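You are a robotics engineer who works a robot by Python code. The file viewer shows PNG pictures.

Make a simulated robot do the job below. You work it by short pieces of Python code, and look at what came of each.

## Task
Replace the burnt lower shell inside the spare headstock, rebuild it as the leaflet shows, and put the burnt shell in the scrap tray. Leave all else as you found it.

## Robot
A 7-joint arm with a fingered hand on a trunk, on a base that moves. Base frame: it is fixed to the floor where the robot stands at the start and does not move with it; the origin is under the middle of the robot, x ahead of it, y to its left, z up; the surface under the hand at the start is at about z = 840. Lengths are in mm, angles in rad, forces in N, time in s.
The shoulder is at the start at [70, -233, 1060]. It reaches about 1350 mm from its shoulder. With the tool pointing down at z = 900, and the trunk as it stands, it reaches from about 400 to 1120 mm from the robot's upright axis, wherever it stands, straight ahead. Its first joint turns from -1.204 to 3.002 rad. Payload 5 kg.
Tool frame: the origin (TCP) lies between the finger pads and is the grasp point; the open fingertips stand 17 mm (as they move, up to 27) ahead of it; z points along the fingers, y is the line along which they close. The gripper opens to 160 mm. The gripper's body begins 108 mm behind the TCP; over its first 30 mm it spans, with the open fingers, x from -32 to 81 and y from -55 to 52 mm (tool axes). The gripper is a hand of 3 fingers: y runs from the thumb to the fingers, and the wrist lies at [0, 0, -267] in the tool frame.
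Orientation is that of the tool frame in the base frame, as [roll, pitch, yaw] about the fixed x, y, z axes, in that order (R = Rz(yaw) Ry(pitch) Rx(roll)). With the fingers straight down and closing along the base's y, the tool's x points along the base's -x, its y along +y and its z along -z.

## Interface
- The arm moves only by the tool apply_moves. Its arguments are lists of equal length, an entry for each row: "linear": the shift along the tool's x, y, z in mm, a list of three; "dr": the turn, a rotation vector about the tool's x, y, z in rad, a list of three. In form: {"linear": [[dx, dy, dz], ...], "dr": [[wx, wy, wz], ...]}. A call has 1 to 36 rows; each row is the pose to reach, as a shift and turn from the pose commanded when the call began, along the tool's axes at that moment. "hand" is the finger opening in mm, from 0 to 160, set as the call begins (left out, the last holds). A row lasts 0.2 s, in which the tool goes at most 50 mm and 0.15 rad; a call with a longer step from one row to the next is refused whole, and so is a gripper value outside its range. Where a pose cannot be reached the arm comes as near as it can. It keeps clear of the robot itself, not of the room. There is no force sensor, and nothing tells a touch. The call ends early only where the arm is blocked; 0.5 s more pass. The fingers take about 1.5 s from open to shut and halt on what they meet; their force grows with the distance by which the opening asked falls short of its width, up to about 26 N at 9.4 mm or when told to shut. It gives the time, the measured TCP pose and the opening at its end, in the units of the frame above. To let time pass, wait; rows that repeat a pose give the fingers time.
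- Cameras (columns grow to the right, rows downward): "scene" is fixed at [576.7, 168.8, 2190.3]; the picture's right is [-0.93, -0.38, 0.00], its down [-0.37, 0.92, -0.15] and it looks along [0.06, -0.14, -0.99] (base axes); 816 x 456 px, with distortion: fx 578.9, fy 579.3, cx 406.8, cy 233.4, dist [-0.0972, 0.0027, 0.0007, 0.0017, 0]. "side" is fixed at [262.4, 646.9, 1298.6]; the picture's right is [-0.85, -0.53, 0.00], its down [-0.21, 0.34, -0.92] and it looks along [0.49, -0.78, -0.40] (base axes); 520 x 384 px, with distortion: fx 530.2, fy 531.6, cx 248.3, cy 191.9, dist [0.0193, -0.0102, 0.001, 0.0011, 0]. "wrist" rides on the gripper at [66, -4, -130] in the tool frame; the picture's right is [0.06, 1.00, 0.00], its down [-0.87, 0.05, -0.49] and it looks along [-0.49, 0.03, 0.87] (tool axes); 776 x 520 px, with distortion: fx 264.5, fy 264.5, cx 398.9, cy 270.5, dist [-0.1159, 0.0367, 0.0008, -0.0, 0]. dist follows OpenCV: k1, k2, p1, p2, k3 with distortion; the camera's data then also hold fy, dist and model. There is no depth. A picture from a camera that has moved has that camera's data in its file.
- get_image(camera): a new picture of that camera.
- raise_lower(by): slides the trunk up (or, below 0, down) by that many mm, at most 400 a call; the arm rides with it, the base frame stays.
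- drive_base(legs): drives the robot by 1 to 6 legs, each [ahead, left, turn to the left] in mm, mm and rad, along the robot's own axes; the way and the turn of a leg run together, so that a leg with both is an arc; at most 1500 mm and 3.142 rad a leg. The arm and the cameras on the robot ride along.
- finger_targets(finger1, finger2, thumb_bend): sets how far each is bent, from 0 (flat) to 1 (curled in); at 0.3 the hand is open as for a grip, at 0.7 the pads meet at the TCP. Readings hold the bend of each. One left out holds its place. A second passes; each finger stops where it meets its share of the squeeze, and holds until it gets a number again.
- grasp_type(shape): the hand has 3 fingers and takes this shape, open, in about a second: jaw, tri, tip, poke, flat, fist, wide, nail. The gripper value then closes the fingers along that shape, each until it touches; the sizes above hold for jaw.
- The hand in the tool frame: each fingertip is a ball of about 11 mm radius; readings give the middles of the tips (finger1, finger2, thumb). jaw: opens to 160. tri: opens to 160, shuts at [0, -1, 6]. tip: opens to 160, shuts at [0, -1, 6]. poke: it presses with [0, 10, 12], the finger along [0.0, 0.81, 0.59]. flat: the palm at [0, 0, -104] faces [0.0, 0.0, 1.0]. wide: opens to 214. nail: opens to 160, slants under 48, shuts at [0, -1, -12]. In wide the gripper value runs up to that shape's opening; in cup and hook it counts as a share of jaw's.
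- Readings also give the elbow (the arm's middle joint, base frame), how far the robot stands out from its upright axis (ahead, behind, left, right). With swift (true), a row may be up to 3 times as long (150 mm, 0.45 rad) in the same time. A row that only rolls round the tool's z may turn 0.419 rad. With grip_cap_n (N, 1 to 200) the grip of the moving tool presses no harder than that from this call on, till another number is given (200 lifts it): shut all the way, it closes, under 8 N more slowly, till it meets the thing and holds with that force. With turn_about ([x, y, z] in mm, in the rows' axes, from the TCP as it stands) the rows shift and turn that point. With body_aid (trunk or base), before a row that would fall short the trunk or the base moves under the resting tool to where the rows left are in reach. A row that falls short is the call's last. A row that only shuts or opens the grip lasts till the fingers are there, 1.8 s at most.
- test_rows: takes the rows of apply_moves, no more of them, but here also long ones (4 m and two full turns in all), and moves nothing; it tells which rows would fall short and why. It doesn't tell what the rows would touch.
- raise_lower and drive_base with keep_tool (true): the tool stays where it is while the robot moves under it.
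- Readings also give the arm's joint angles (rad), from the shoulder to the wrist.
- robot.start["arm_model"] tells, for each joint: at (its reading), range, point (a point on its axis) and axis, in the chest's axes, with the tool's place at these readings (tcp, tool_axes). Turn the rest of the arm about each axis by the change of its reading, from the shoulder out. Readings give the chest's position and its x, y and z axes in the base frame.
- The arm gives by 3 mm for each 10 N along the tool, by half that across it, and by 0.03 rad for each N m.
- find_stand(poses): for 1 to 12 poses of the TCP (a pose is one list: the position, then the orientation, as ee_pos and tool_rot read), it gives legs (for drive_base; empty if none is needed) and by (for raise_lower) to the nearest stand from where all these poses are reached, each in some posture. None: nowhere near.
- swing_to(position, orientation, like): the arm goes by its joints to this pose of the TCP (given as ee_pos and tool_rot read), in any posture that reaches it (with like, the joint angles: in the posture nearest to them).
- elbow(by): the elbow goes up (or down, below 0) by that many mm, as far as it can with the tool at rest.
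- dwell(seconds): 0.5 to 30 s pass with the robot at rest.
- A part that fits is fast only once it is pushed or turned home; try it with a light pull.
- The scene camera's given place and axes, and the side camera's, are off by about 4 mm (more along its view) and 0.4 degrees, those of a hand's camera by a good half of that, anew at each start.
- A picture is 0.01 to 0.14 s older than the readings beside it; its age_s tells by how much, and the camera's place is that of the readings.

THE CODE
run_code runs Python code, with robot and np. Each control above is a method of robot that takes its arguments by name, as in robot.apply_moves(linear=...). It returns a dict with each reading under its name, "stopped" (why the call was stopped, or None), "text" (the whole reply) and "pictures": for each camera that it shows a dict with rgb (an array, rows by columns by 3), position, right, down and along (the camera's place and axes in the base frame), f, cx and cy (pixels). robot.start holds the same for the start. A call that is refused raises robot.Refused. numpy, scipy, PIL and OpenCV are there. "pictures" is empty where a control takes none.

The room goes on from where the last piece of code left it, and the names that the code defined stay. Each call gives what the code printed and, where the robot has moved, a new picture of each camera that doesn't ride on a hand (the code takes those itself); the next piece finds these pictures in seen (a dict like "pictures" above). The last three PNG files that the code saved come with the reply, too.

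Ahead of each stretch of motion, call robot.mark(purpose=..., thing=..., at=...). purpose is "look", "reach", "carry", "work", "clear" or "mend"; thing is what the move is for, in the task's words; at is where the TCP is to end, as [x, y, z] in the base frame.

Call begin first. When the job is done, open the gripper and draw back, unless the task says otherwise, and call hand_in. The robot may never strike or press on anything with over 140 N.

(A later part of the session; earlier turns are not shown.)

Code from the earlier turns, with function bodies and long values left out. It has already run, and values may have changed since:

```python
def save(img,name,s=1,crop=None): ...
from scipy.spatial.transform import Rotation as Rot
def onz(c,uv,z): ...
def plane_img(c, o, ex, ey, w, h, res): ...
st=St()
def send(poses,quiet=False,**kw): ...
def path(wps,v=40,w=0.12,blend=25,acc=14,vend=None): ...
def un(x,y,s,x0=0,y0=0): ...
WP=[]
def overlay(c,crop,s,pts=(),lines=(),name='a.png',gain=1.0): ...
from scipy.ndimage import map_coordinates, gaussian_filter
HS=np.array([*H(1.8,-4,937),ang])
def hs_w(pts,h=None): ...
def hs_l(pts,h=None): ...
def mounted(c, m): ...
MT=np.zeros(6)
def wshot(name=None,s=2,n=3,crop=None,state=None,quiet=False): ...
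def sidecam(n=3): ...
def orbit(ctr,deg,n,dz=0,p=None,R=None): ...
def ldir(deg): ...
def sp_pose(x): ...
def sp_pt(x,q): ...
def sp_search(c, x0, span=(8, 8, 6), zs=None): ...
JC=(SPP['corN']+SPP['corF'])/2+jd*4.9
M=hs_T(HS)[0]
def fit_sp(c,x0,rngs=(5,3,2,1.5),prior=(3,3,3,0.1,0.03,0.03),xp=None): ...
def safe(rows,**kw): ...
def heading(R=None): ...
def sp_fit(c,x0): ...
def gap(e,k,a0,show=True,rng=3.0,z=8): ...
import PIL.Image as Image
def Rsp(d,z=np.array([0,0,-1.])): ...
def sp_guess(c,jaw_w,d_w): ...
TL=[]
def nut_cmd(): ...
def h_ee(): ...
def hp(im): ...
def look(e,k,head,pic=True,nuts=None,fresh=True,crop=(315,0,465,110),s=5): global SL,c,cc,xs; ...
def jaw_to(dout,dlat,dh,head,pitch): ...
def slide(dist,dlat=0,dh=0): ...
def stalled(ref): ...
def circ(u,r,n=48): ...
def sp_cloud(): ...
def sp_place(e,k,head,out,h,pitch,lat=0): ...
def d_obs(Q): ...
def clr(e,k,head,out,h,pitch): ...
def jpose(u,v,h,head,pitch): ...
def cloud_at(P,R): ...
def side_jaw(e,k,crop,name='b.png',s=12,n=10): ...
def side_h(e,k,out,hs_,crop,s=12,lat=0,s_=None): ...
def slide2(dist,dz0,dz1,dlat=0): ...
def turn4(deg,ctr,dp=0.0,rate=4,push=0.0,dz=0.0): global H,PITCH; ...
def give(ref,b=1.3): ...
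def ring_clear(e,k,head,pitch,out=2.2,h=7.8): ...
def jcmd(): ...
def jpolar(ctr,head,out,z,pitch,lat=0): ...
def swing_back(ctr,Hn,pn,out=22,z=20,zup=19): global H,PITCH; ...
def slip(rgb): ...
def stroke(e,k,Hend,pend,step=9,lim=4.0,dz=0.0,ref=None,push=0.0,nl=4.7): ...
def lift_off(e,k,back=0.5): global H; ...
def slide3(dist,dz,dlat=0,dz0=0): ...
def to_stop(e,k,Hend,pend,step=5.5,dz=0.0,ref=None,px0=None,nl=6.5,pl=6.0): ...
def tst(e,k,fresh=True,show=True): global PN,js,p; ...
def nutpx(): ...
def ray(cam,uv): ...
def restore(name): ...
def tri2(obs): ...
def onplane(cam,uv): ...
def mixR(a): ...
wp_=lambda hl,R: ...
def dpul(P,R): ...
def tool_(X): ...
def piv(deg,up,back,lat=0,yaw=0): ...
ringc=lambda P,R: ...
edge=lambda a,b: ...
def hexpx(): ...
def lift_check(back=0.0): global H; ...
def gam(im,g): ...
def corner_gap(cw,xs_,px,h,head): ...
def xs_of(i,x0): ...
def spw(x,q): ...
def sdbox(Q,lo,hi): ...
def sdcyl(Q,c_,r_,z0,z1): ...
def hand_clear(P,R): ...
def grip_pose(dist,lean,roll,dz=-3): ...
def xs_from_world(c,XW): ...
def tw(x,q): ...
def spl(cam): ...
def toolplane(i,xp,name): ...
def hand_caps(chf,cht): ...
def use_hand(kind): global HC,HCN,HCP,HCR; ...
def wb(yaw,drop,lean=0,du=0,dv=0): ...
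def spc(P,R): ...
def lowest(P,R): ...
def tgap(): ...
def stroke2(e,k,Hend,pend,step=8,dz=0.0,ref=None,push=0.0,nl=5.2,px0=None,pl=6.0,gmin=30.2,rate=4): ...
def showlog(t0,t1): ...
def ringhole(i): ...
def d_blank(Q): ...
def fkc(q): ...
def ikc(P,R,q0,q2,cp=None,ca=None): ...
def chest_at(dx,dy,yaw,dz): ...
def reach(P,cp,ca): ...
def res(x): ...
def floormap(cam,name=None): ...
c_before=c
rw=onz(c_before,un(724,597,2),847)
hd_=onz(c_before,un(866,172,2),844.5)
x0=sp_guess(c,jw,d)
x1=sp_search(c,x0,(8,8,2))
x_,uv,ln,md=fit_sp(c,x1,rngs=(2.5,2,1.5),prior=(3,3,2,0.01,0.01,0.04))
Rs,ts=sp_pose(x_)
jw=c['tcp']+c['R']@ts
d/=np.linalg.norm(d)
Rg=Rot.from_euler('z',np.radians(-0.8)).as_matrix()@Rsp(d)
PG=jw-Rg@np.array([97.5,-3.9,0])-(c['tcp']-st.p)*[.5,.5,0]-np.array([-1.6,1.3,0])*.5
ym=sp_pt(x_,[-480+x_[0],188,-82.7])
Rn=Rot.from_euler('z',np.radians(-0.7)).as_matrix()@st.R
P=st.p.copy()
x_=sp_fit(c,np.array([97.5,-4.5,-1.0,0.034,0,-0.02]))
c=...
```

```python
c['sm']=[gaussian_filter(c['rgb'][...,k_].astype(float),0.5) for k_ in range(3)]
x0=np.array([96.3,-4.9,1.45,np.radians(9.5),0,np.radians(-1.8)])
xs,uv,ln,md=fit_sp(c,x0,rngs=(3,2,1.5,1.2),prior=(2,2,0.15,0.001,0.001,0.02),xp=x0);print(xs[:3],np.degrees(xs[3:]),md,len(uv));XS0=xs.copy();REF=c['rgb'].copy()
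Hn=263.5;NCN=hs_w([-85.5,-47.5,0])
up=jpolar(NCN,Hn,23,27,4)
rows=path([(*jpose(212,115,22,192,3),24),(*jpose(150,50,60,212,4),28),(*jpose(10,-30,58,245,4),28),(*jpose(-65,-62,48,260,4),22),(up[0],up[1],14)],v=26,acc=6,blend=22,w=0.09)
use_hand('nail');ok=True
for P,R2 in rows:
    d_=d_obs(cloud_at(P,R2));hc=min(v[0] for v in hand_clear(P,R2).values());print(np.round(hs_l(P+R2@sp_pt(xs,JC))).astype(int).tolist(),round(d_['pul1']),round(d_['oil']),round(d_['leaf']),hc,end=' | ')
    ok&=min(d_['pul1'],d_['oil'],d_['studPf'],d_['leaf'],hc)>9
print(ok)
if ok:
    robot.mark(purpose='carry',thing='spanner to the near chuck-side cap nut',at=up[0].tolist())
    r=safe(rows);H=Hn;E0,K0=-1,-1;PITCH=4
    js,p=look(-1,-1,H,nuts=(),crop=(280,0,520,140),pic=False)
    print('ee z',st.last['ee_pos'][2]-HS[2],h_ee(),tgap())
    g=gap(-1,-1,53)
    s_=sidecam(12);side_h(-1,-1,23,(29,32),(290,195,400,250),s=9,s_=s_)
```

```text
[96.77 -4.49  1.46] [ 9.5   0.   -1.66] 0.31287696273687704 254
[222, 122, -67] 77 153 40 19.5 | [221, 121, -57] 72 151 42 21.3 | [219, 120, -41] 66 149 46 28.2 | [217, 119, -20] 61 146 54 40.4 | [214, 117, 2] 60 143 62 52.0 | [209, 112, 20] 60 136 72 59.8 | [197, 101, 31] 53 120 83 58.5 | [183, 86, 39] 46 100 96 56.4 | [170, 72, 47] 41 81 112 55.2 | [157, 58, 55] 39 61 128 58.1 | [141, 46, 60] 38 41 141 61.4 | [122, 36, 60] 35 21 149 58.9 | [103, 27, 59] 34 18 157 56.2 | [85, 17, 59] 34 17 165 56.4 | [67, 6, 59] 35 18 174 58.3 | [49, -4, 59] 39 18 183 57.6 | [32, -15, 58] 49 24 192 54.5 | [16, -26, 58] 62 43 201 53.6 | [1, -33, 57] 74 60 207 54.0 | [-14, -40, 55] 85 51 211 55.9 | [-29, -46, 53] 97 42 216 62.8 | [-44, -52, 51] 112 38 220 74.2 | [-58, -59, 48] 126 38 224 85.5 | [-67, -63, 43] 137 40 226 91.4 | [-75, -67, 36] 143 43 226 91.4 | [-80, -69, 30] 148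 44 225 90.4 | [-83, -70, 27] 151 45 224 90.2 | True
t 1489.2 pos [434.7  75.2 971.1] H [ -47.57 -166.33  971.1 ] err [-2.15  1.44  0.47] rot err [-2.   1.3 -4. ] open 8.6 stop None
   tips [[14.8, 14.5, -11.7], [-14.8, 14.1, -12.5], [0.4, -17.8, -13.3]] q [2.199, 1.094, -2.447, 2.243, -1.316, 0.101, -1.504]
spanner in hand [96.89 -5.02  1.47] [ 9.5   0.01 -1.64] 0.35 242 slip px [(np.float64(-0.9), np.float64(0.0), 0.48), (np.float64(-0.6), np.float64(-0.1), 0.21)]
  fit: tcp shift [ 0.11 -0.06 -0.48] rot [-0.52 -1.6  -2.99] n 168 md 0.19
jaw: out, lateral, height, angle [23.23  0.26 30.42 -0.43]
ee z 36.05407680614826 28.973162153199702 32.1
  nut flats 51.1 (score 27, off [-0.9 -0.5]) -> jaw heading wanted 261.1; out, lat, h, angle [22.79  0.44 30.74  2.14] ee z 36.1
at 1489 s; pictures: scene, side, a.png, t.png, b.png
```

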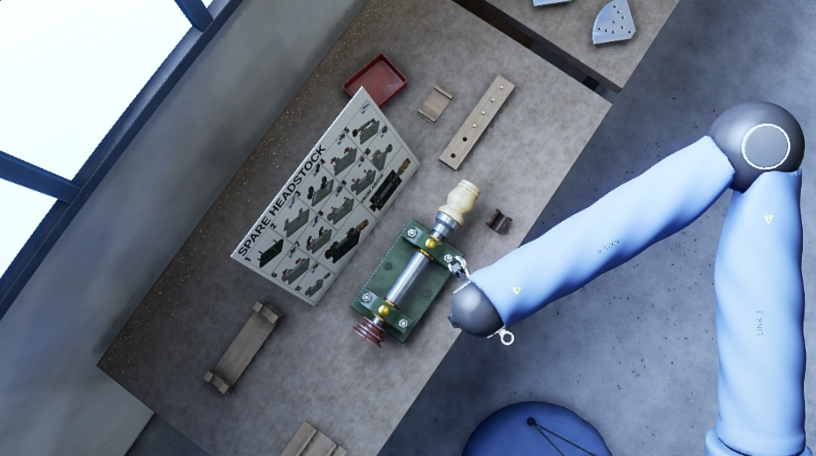

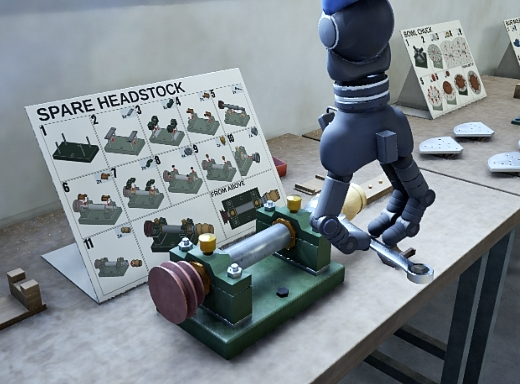

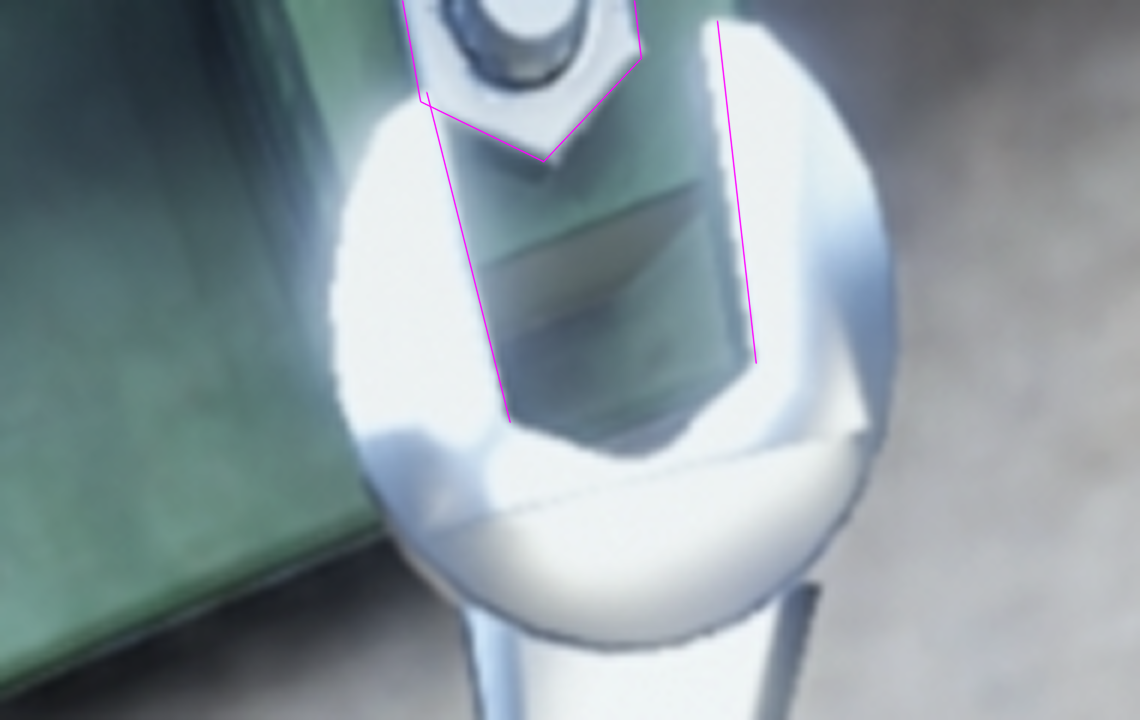

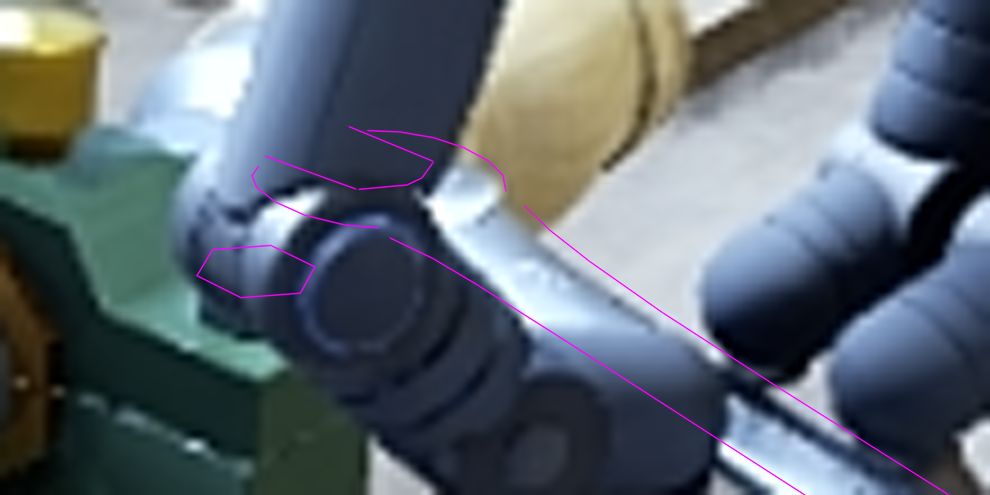

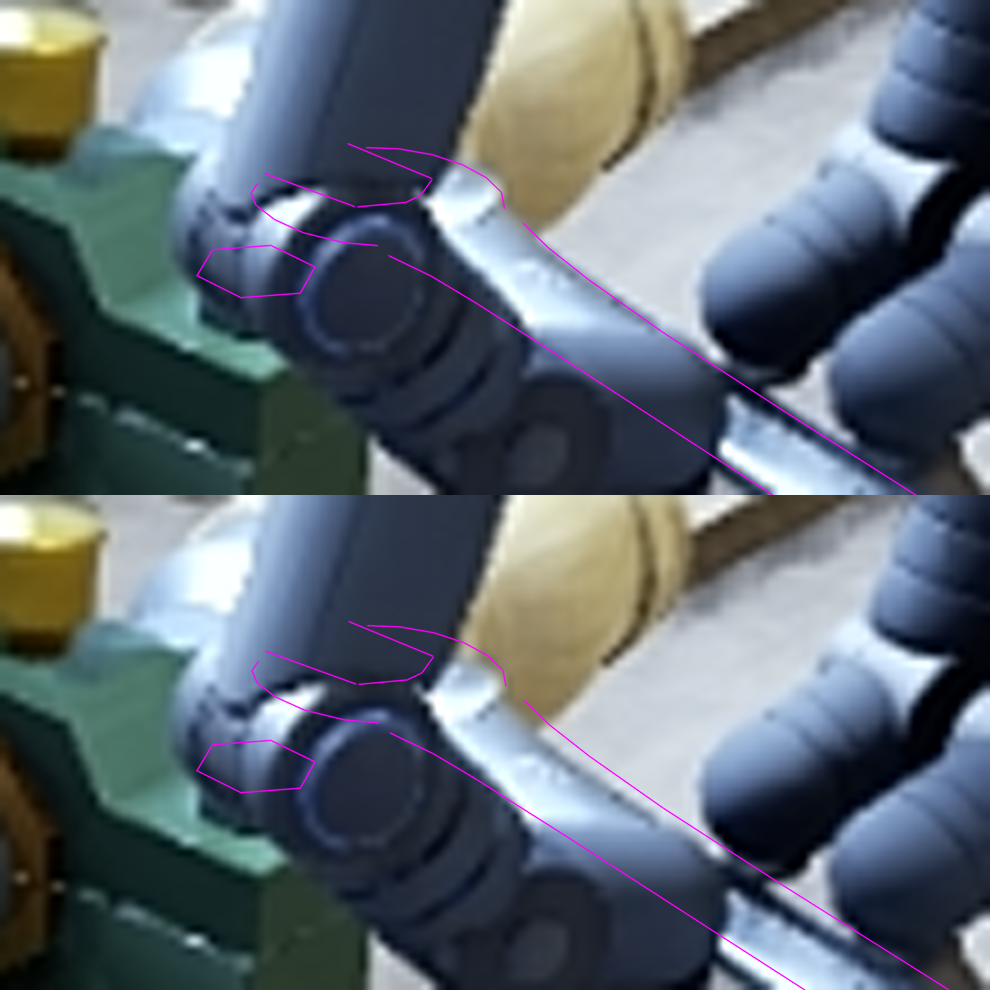

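```python
XS0=xs.copy();REF=c['rgb'].copy()
H=263.3
t1=jaw_to(0.5,-0.2,7.0-29.6,H,PITCH)
robot.mark(purpose='work',thing='spanner on the near chuck-side cap nut',at=t1[0].tolist())
r=safe(path([(t1[0]+[0,0,12],t1[1],10),(t1[0]+[0,0,5],t1[1],7),(t1[0],t1[1],4)],v=10,w=0.05,acc=5,blend=4),quiet=True)
js,p=look(-1,-1,H,nuts=(),crop=(300,0,490,120),s=6)
print('ee z',st.last['ee_pos'][2]-HS[2],h_ee(),st.last['fingertips'],hs_l(jcmd()))
side_h(-1,-1,23.5,(6,8),(290,205,400,260),s=9)
save(np.concatenate([WP[i]['rgb'][0:110,345:455] for i in(354,368,len(WP)-1)],1),'c.png',4.5)
```

```text
spanner in hand [96.97 -5.13  1.49] [ 9.5   0.02 -1.41] 0.31 302 slip px [(np.float64(0.0), np.float64(-0.0), 0.95), (np.float64(-0.1), np.float64(-0.0), 0.97)]
  fit: tcp shift [-0.81  0.09  0.19] rot [-0.02 -3.3  -1.93] n 180 md 0.13
jaw: out, lateral, height, angle [23.45 -0.49  7.61 -0.42]
ee z 12.55407680614826 5.4309293024783525 [[14.8, 14.5, -11.7], [-14.8, 14.1, -12.5], [0.4, -17.8, -13.3]] [-82.53 -70.45   4.26]
at 1491 s; pictures: scene, side, t.png, b.png, c.png
```

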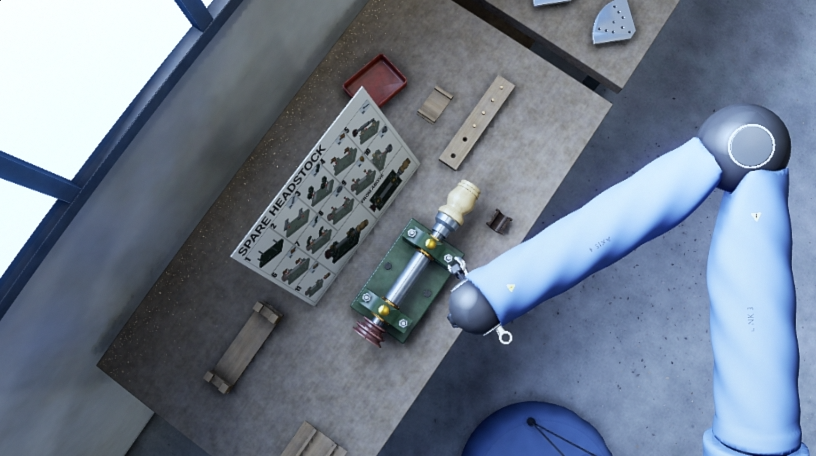

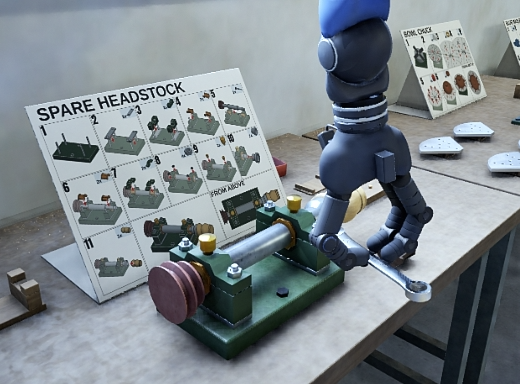

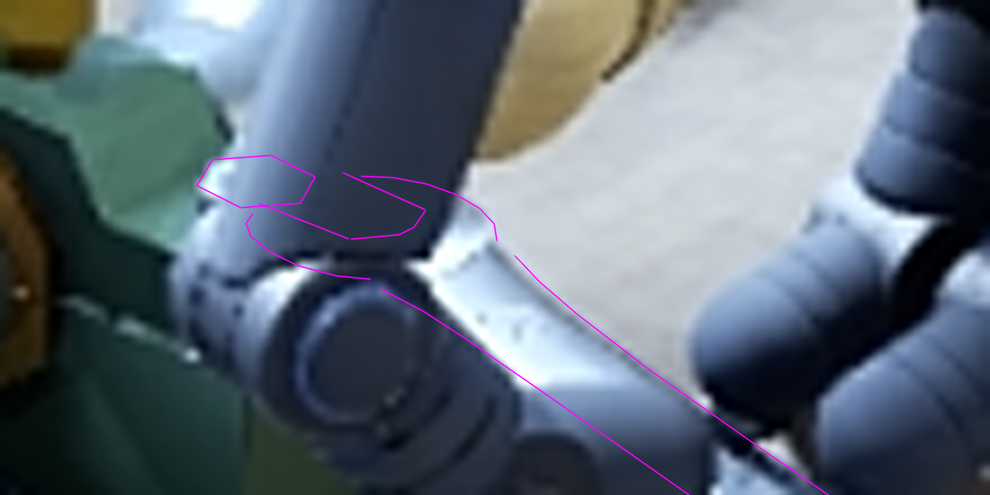

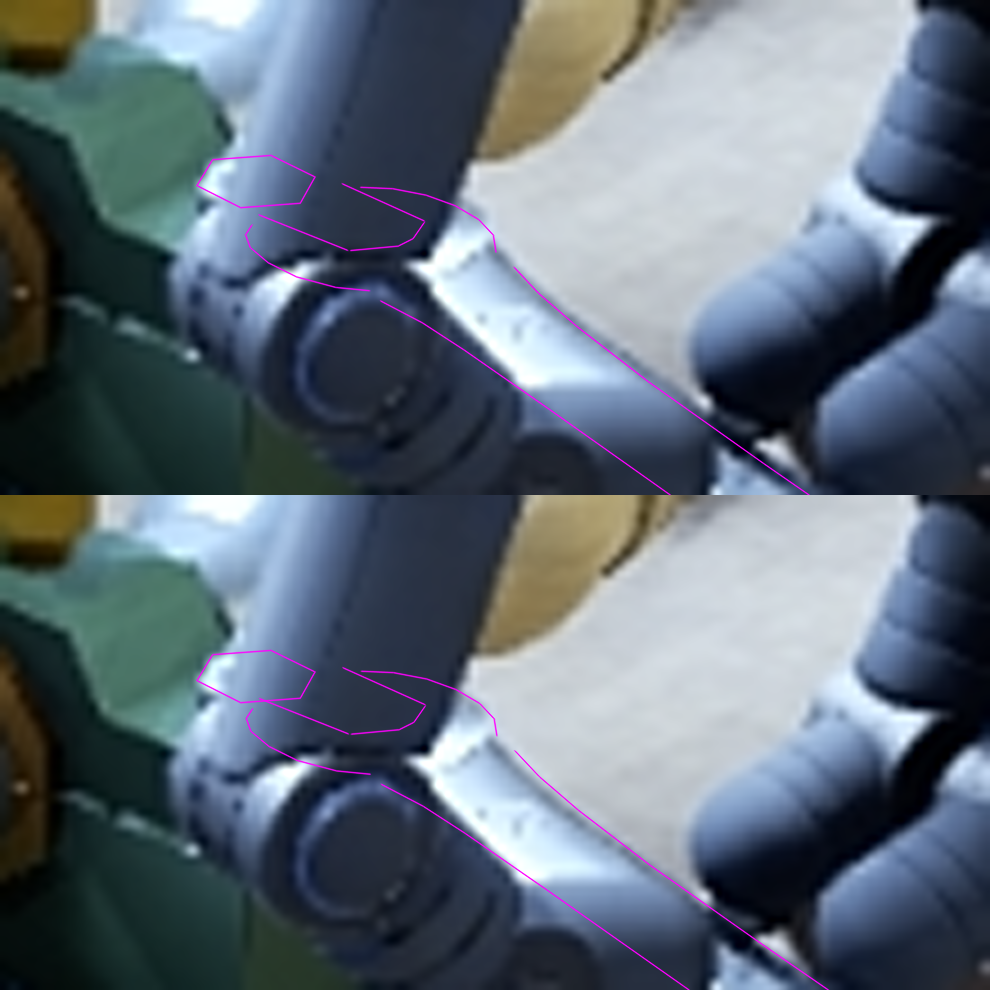

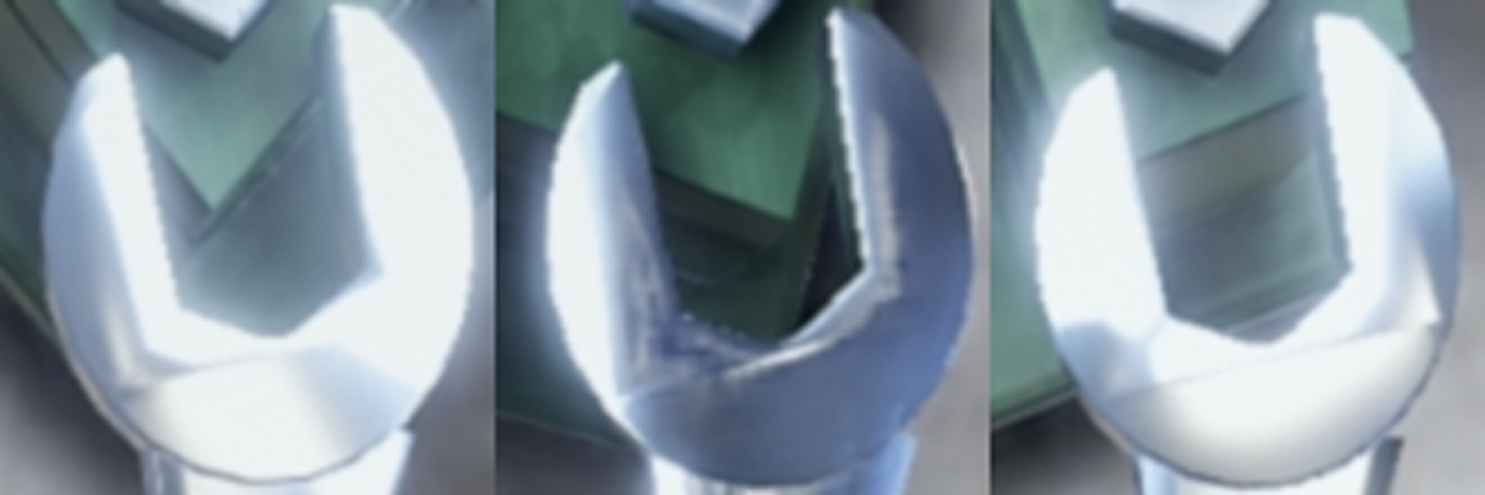

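```python
slide(20.0,0.1,0.0)
o_,l_=tst(-1,-1);print(hs_l(jcmd()),hs_l(nut_cmd()),hs_l(PN),tgap(),np.round(ringhole(len(WP)-1),1),np.round(ringhole(len(WP)-2),1))
save(np.concatenate([WP[i]['rgb'][0:110,345:455] for i in(355,369,len(WP)-1)],1),'c.png',4.5)
```

```text
cmd 263.3 nut 265.0 (flats 55.0, score 39) out 5.1 lat -0.3 | lag [-2.4  0.4 -1. ] yaw -0.08 tips y [14.5, 14.1, -18.4] | slip [[1.0, 1.1], [-0.0, 0.8]] h_ee 6.3 px [400.5  39. ]
[-85.37 -51.47   4.45] [-85.61 -46.95   6.49] [-85.15 -48.7    8.  ] 32.7 [394.3 377.   -0.3  14.5   8.1] [390.7 378.   -0.1  12.1   8.4]
at 1493 s; pictures: scene, side, a.png, c.png
```

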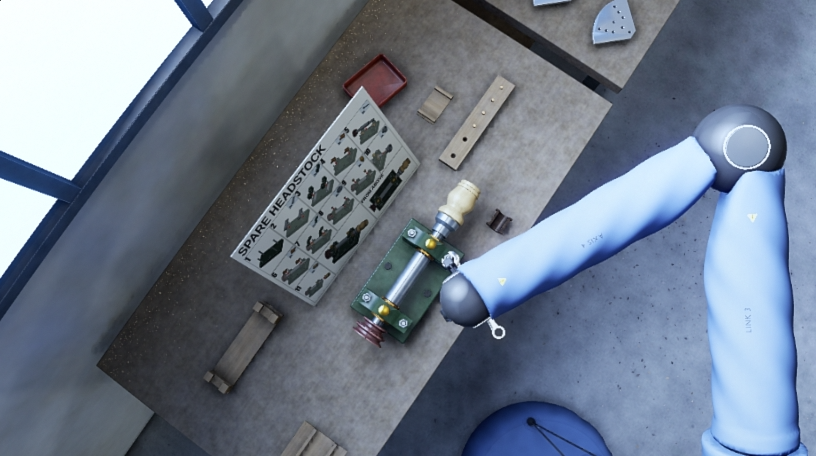

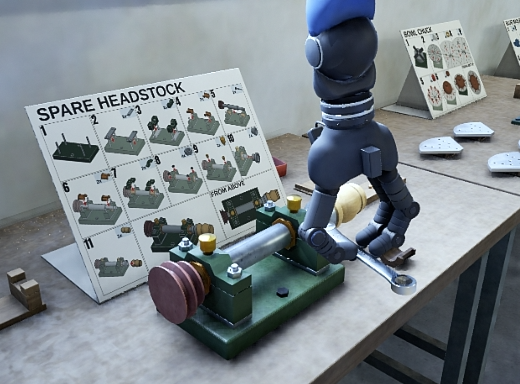

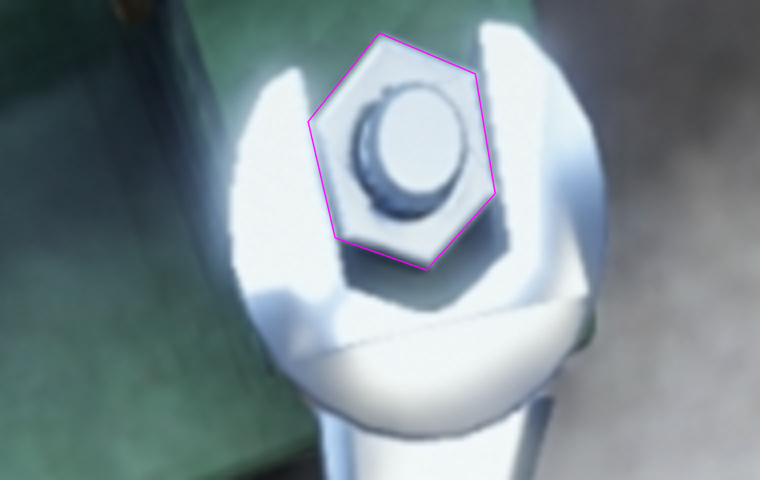

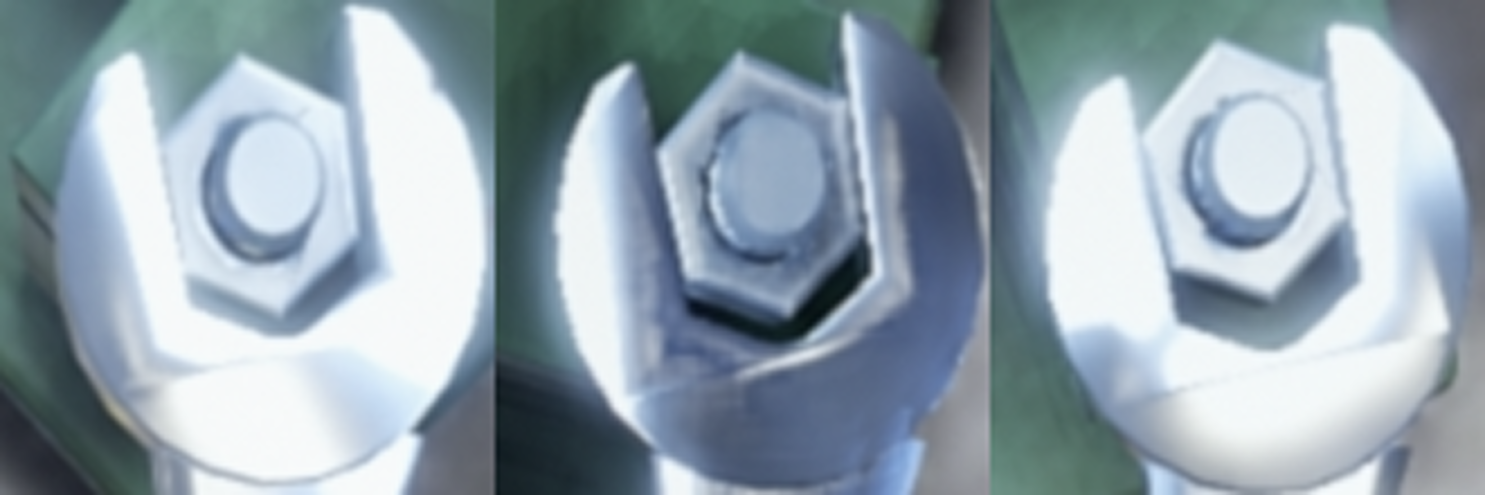

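```python
import inspect
import linecache
ks=sorted([k for k in linecache.cache if k.startswith('code')],key=lambda s:int(s[4:]) if s[4:].isdigit() else 0)
print(tst(-1,-1));print(tgap(),hs_l(jcmd()),hs_l(nut_cmd()))
save(c['rgb'],'b.png',1.5)
s_=sidecam(6);save(s_['rgb'],'c.png',2)
```

```text
cmd 263.3 nut 264.7 (flats 54.7, score 40) out 4.6 lat -0.3 | lag [-2.3  0.6 -1.2] yaw -0.04 tips y [14.5, 14.1, -18.4] | slip [[1.3, 1.0], [0.8, 0.8]] h_ee 6.3 px [400.4  40.5]
(np.float64(4.55534570511557), np.float64(-0.3240938633486134))
32.7 [-85.29 -51.42   4.42] [-85.4  -47.82   6.26]
at 1497 s; pictures: a.png, b.png, c.png
```

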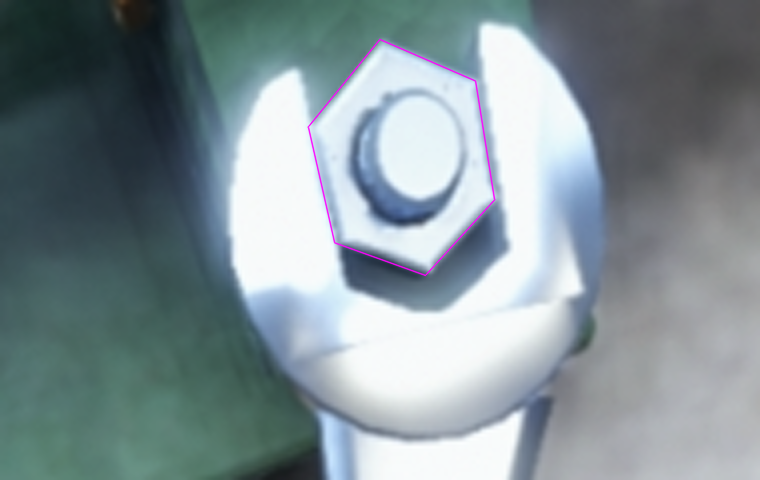

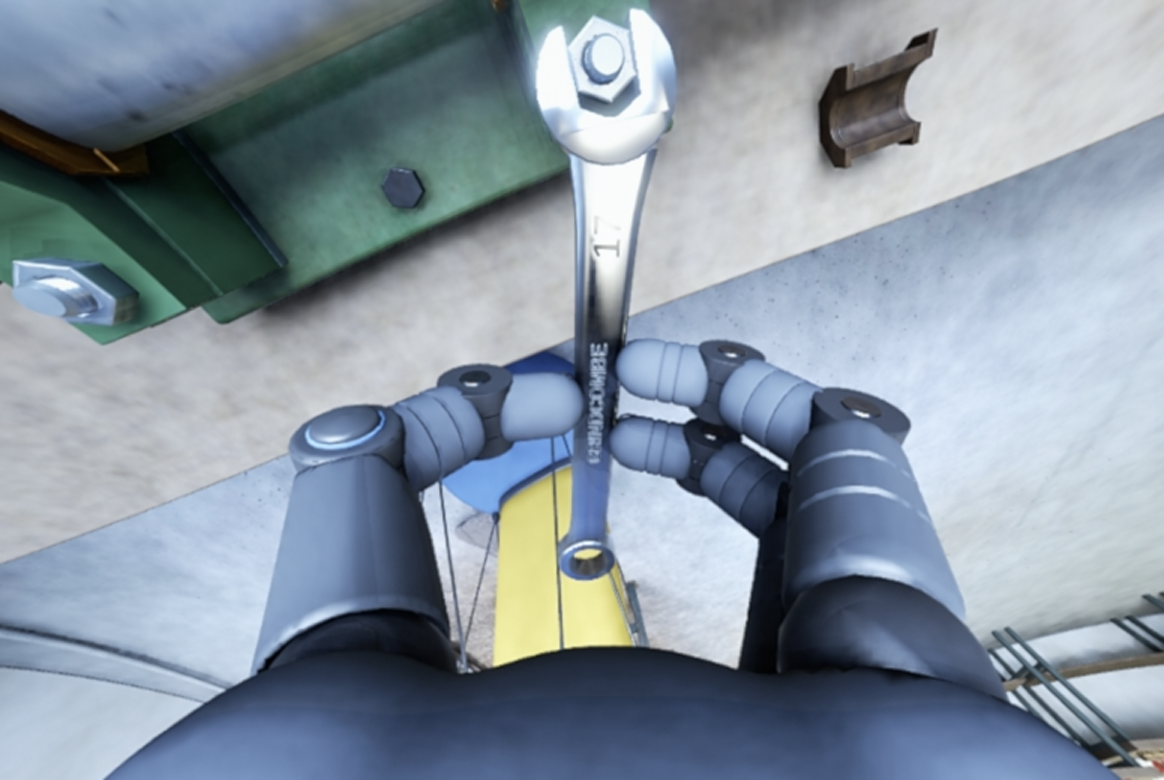

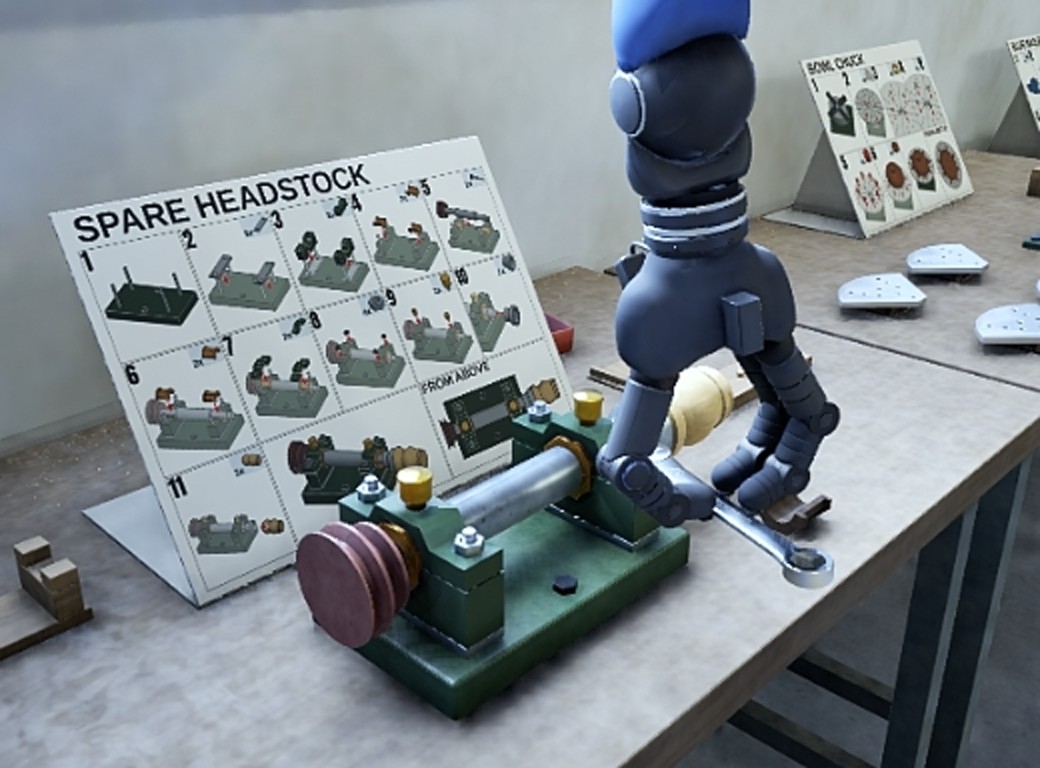

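```python
CT_=hs_w([-85.5,-47.4,0])
p0=st.p.copy()
robot.mark(purpose='work',thing='tighten the near chuck-side cap nut',at=(p0+ldir(H)*1.9).tolist())
r=safe([(p0+ldir(H)*1.9*a,st.R) for a in(0.3,0.7,1,1)],quiet=True,hand=0,grip_cap_n=20)
print(tst(-1,-1));print(tgap(),hs_l(jcmd()),hs_l(nut_cmd()),np.round(ringhole(len(WP)-1),1),np.round(ringhole(len(WP)-2),1))
save(np.concatenate([WP[i]['rgb'][0:400,340:470] for i in (-3,-2,-1)],1),'b.png',2.4)
```

```text
cmd 263.3 nut 265.1 (flats 55.1, score 40) out 4.4 lat -0.4 | lag [-3.7  1.  -2.2] yaw -0.02 tips y [15.3, 14.1, -17.4] | slip [[1.9, 1.2], [1.0, 0.8]] h_ee 6.2 px [401.3  41.2]
(np.float64(4.43011372478447), np.float64(-0.3605876830952357))
32.099999999999994 [-85.82 -49.74   4.48] [-86.06 -46.05   6.09] [395.8 377.1  -0.4  14.5   8.1] [395.8 377.1  -0.4  14.5   8.1]
at 1498 s; pictures: scene, side, a.png, b.png
```

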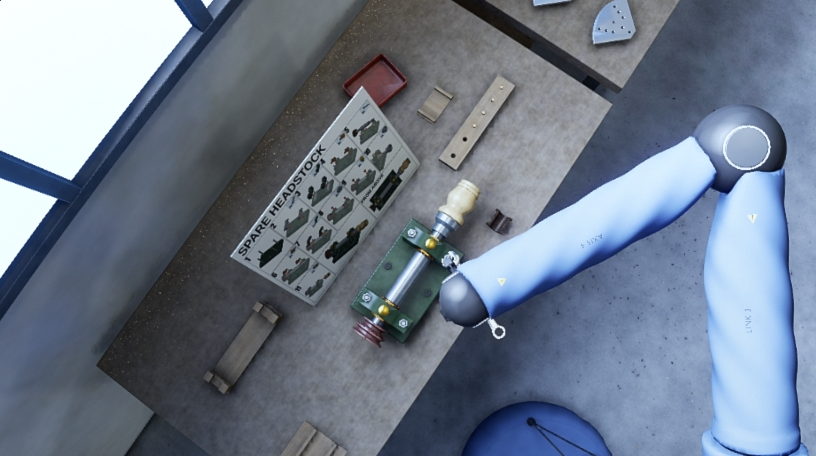

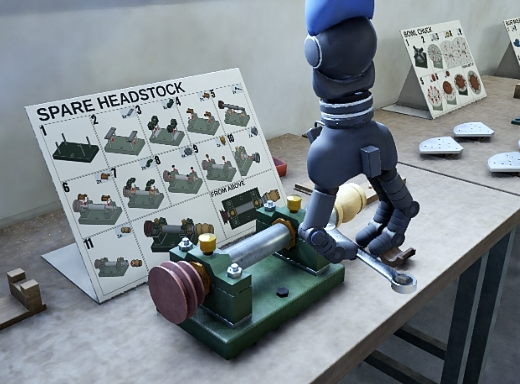

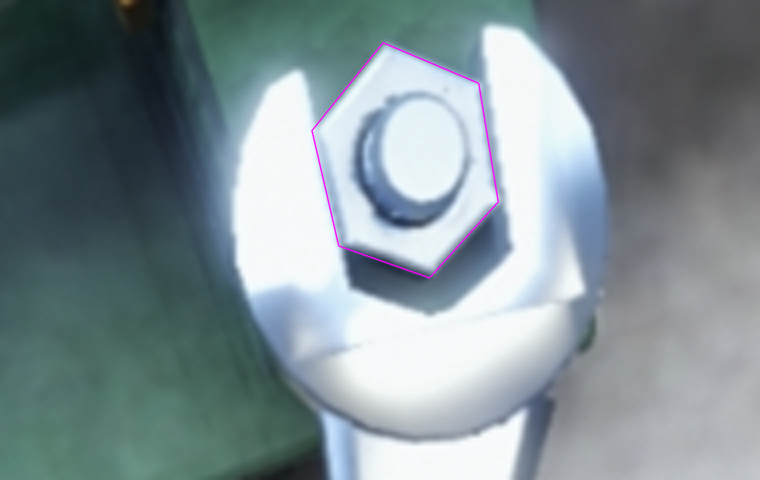

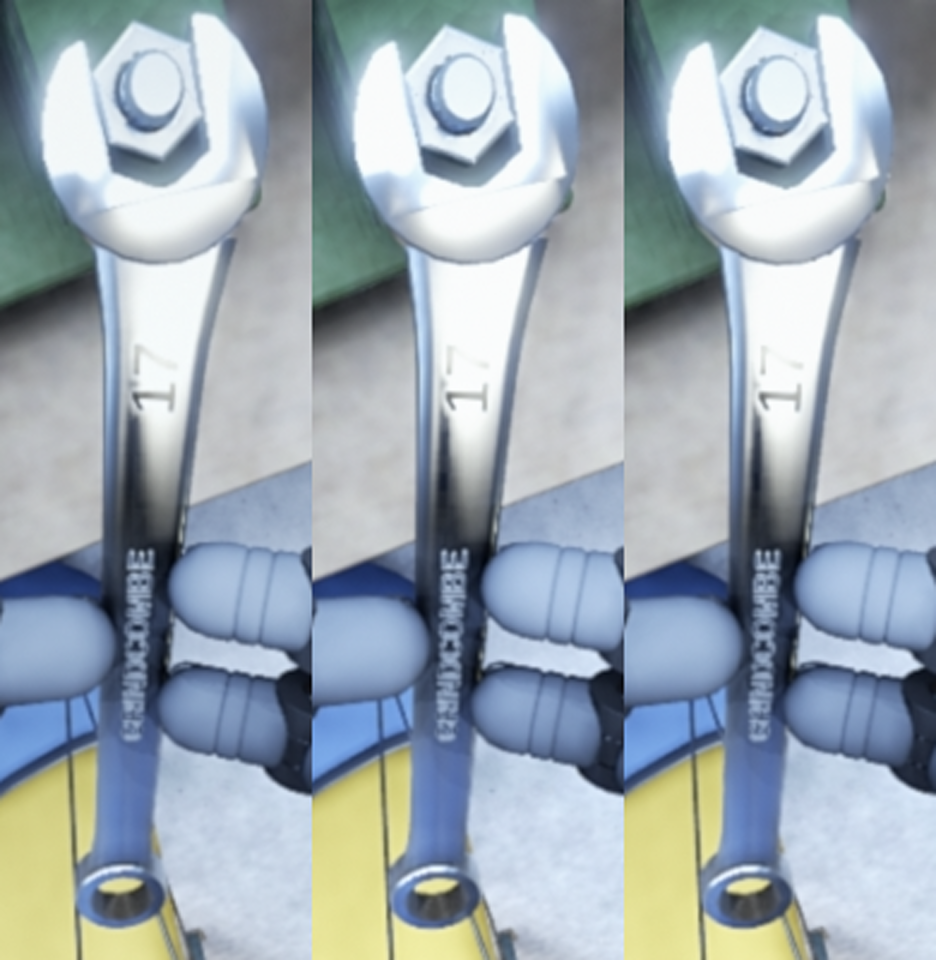

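```python
CT_=hs_w([-85.5,-47.6,0]);ref=TL[-1];px0=nutpx()[0]
robot.mark(purpose='work',thing='tighten the near chuck-side cap nut',at=orbit(CT_,-26,1)[0][0].tolist())
turn4(-8,CT_,push=-1.2,rate=3.5);o_,l_=tst(-1,-1);t=TL[-1]
print('give %.1f nut-H %.1f shift %.1f gap %.1f'%(give(ref),t['nut']-t['H'],px0-nutpx()[0],tgap()),np.round(ringhole(len(WP)-1),1))
save(np.concatenate([WP[i]['rgb'][0:400,340:470] for i in (-2,-1)],1),'b.png',2.4)
```

```text
cmd 255.3 nut 260.5 (flats 50.5, score 43) out 4.9 lat -0.4 | lag [-2.9  3.4  0.1] yaw 0.58 tips y [16.0, 16.4, -16.1] | slip [[0.3, 1.9], [2.8, 1.1]] h_ee 5.1 px [395.1  40.4]
give 3.6 nut-H 5.2 shift 6.2 gap 32.3 [396.5 375.1  -0.   11.6   7.5]
at 1499 s; pictures: scene, side, a.png, b.png
```

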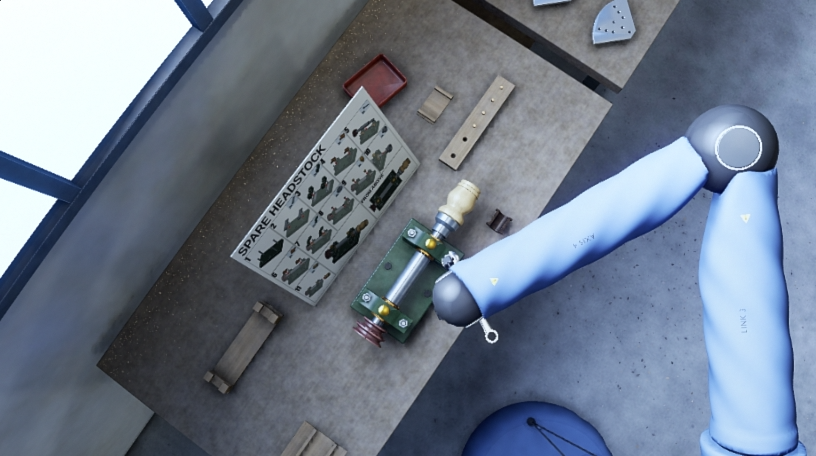

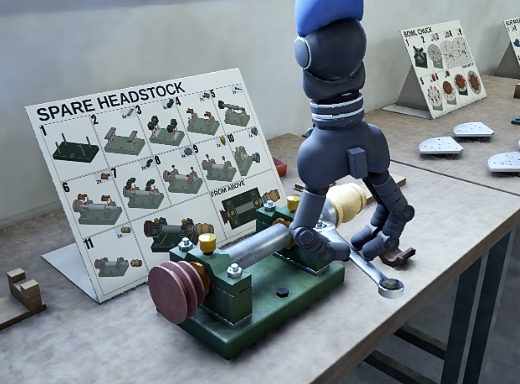

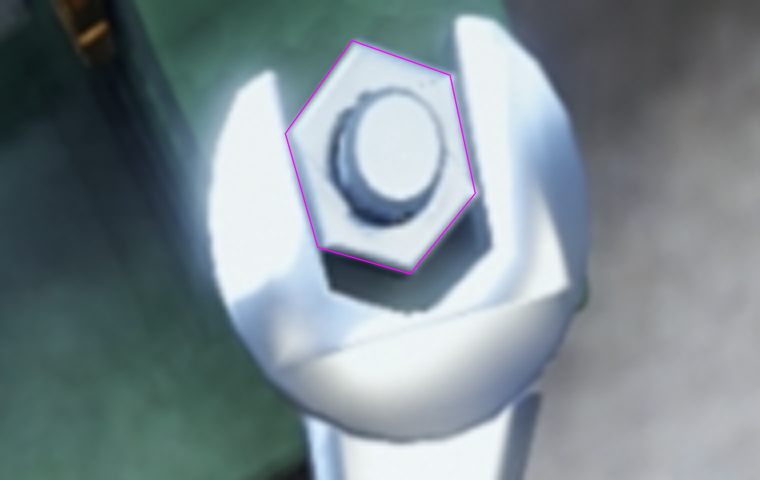

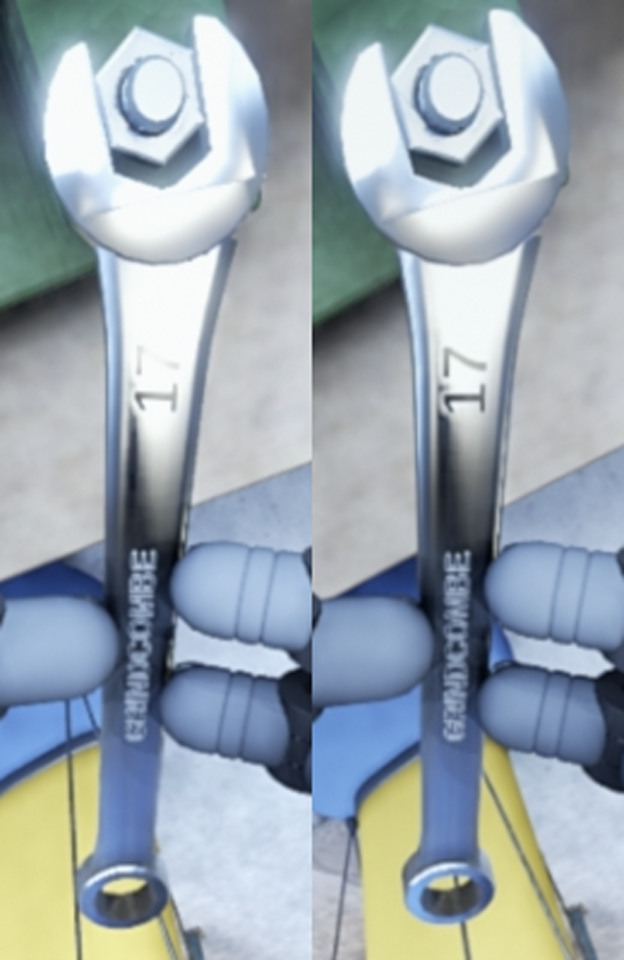

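```python
def steps(n,step=5.5,dz=0.0,push=0.0,nl=6.8,pl=9.5,ly=7.2,gmin=30.5):
    for i in range(n):
        turn4(-step,CT_,dz=dz,push=push,rate=3.5);o_,l_=tst(E0,K0);t=TL[-1];dx=px0-nutpx()[0]
        print('     give %.1f nut-H %.1f shift %.1f gap %.1f'%(give(ref),t['nut']-t['H'],dx,tgap()),np.round(ringhole(len(WP)-1),1))
        if t['nut']-t['H']>nl or dx>pl or t['err'][1]>ly or tgap()<gmin or st.last['stopped'] or o_>6: return False
    return True
print(steps(2,dz=0.3,push=0.2))
save(np.concatenate([WP[i]['rgb'][0:400,340:470] for i in (-4,-3,-2,-1)],1),'b.png',2.4)
```

```text
cmd 249.8 nut 256.6 (flats 46.6, score 43) out 5.0 lat -5.0 | lag [-2.1  7.3  2.2] yaw 0.61 tips y [16.0, 18.6, -14.7] | slip ['?', [5.6, 1.1]] h_ee 4.9 px [387.7  40. ]
     give 8.6 nut-H 6.8 shift 13.6 gap 32.0 [398.  373.8   0.   14.5   7.5]
False
at 1502 s; pictures: scene, side, a.png, b.png
```

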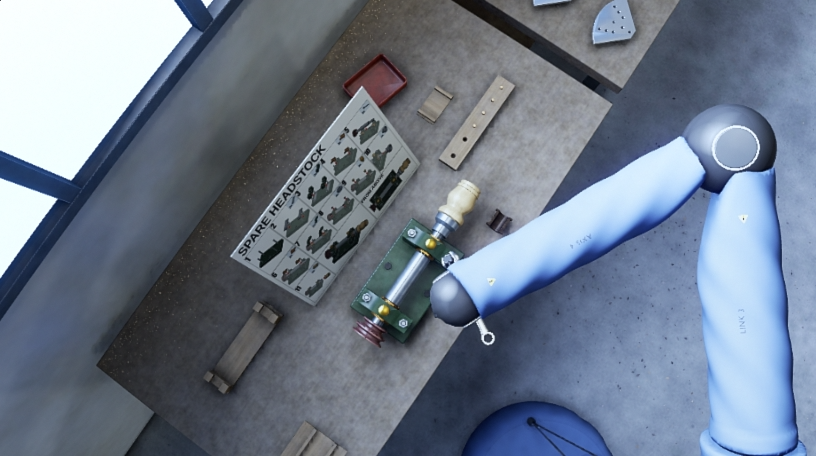

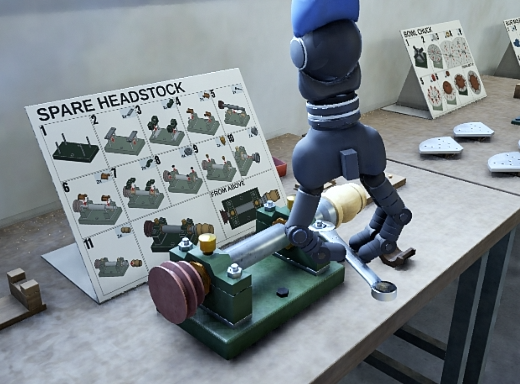

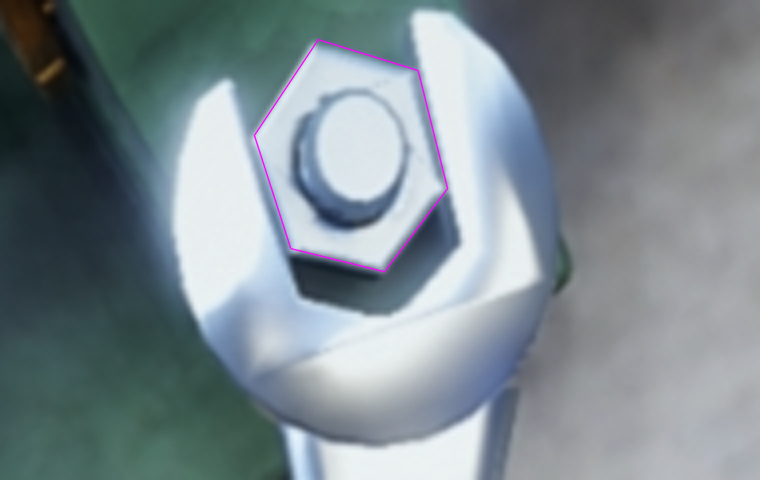

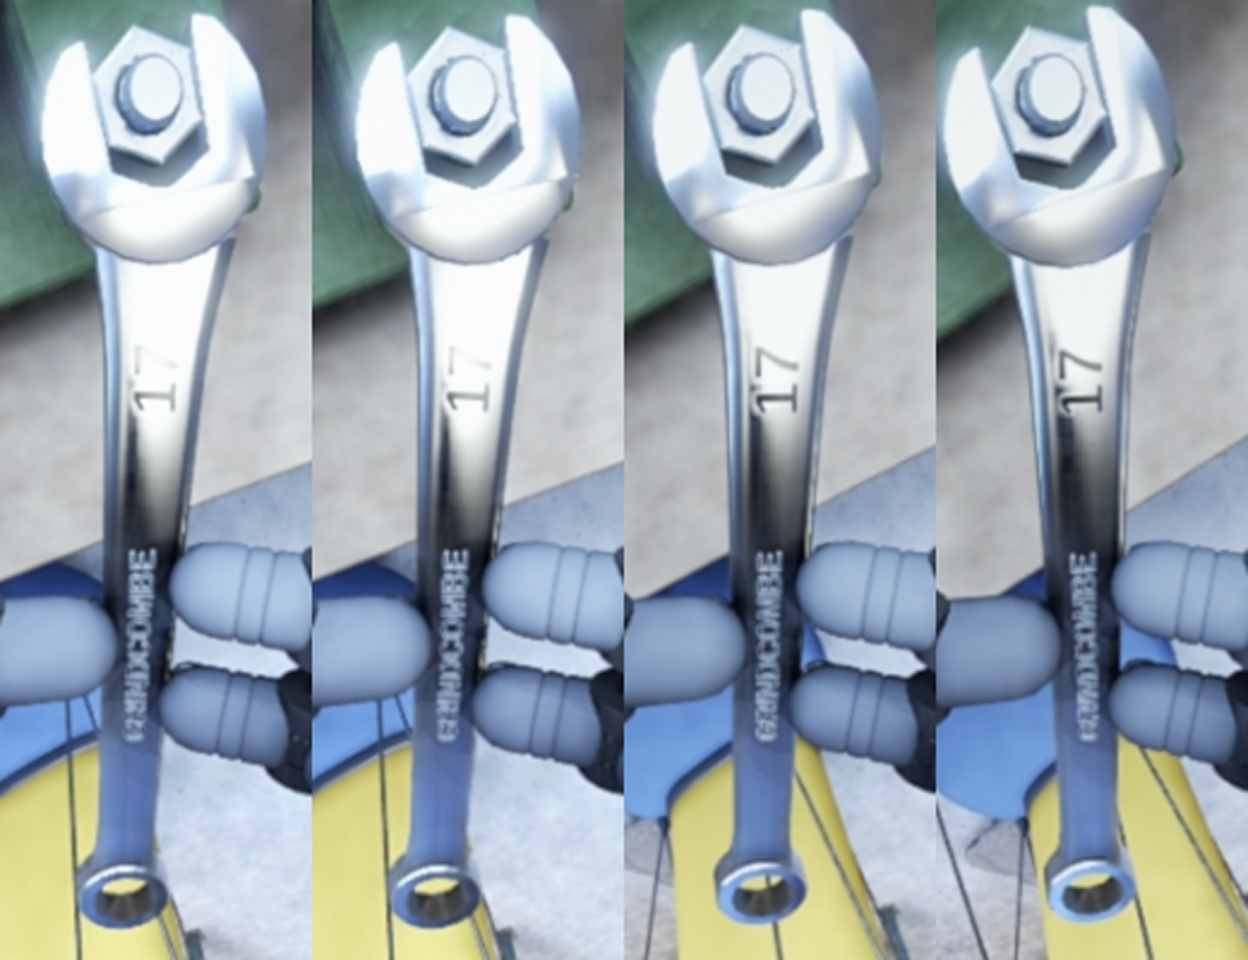

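```python
def sp_head(i,t):
    cm=mounted(WP[i],MT);rh=ringhole(i)
    a=onz(cm,t['px'],HS[2]+8);zr=HS[2]+7+188*np.sin(np.radians(PITCH))+4
    b=onz(cm,rh[:2],zr);d=hs_l(a)-hs_l(b)
    return np.degrees(np.arctan2(-d[1],d[0]))%360,np.hypot(*d[:2]),hs_l(a)[:2]
for j in(-4,-3,-2,-1):
    i=len(WP)+j;print(TL[j]['H'],np.round(TL[j]['nut'],1),sp_head(i,TL[j]))
ims=[]
for j in(-3,-2,-1):
    cm=mounted(WP[j],MT);ctr=onz(cm,TL[j]['px'],HS[2]+8)
    im=plane_img(cm,ctr+M[:,0]*20+M[:,1]*20,-M[:,0],-M[:,1],40,40,0.1).copy();ims.append(im)
Image.fromarray(np.hstack(ims)).save('a.png')
```

```text
263.3 264.7 (np.float64(249.38260935174384), np.float64(195.53785543831688), array([-85.08, -49.14]))
263.3 265.1 (np.float64(249.31516690278335), np.float64(197.43254881939606), array([-85.47, -48.73]))
255.3 260.5 (np.float64(242.79951135637464), np.float64(192.27369065396348), array([-84.04, -49.21]))
249.8 256.6 (np.float64(238.48357107356514), np.float64(188.28890624962776), array([-85.15, -49.23]))
at 1502 s; pictures: a.png
```

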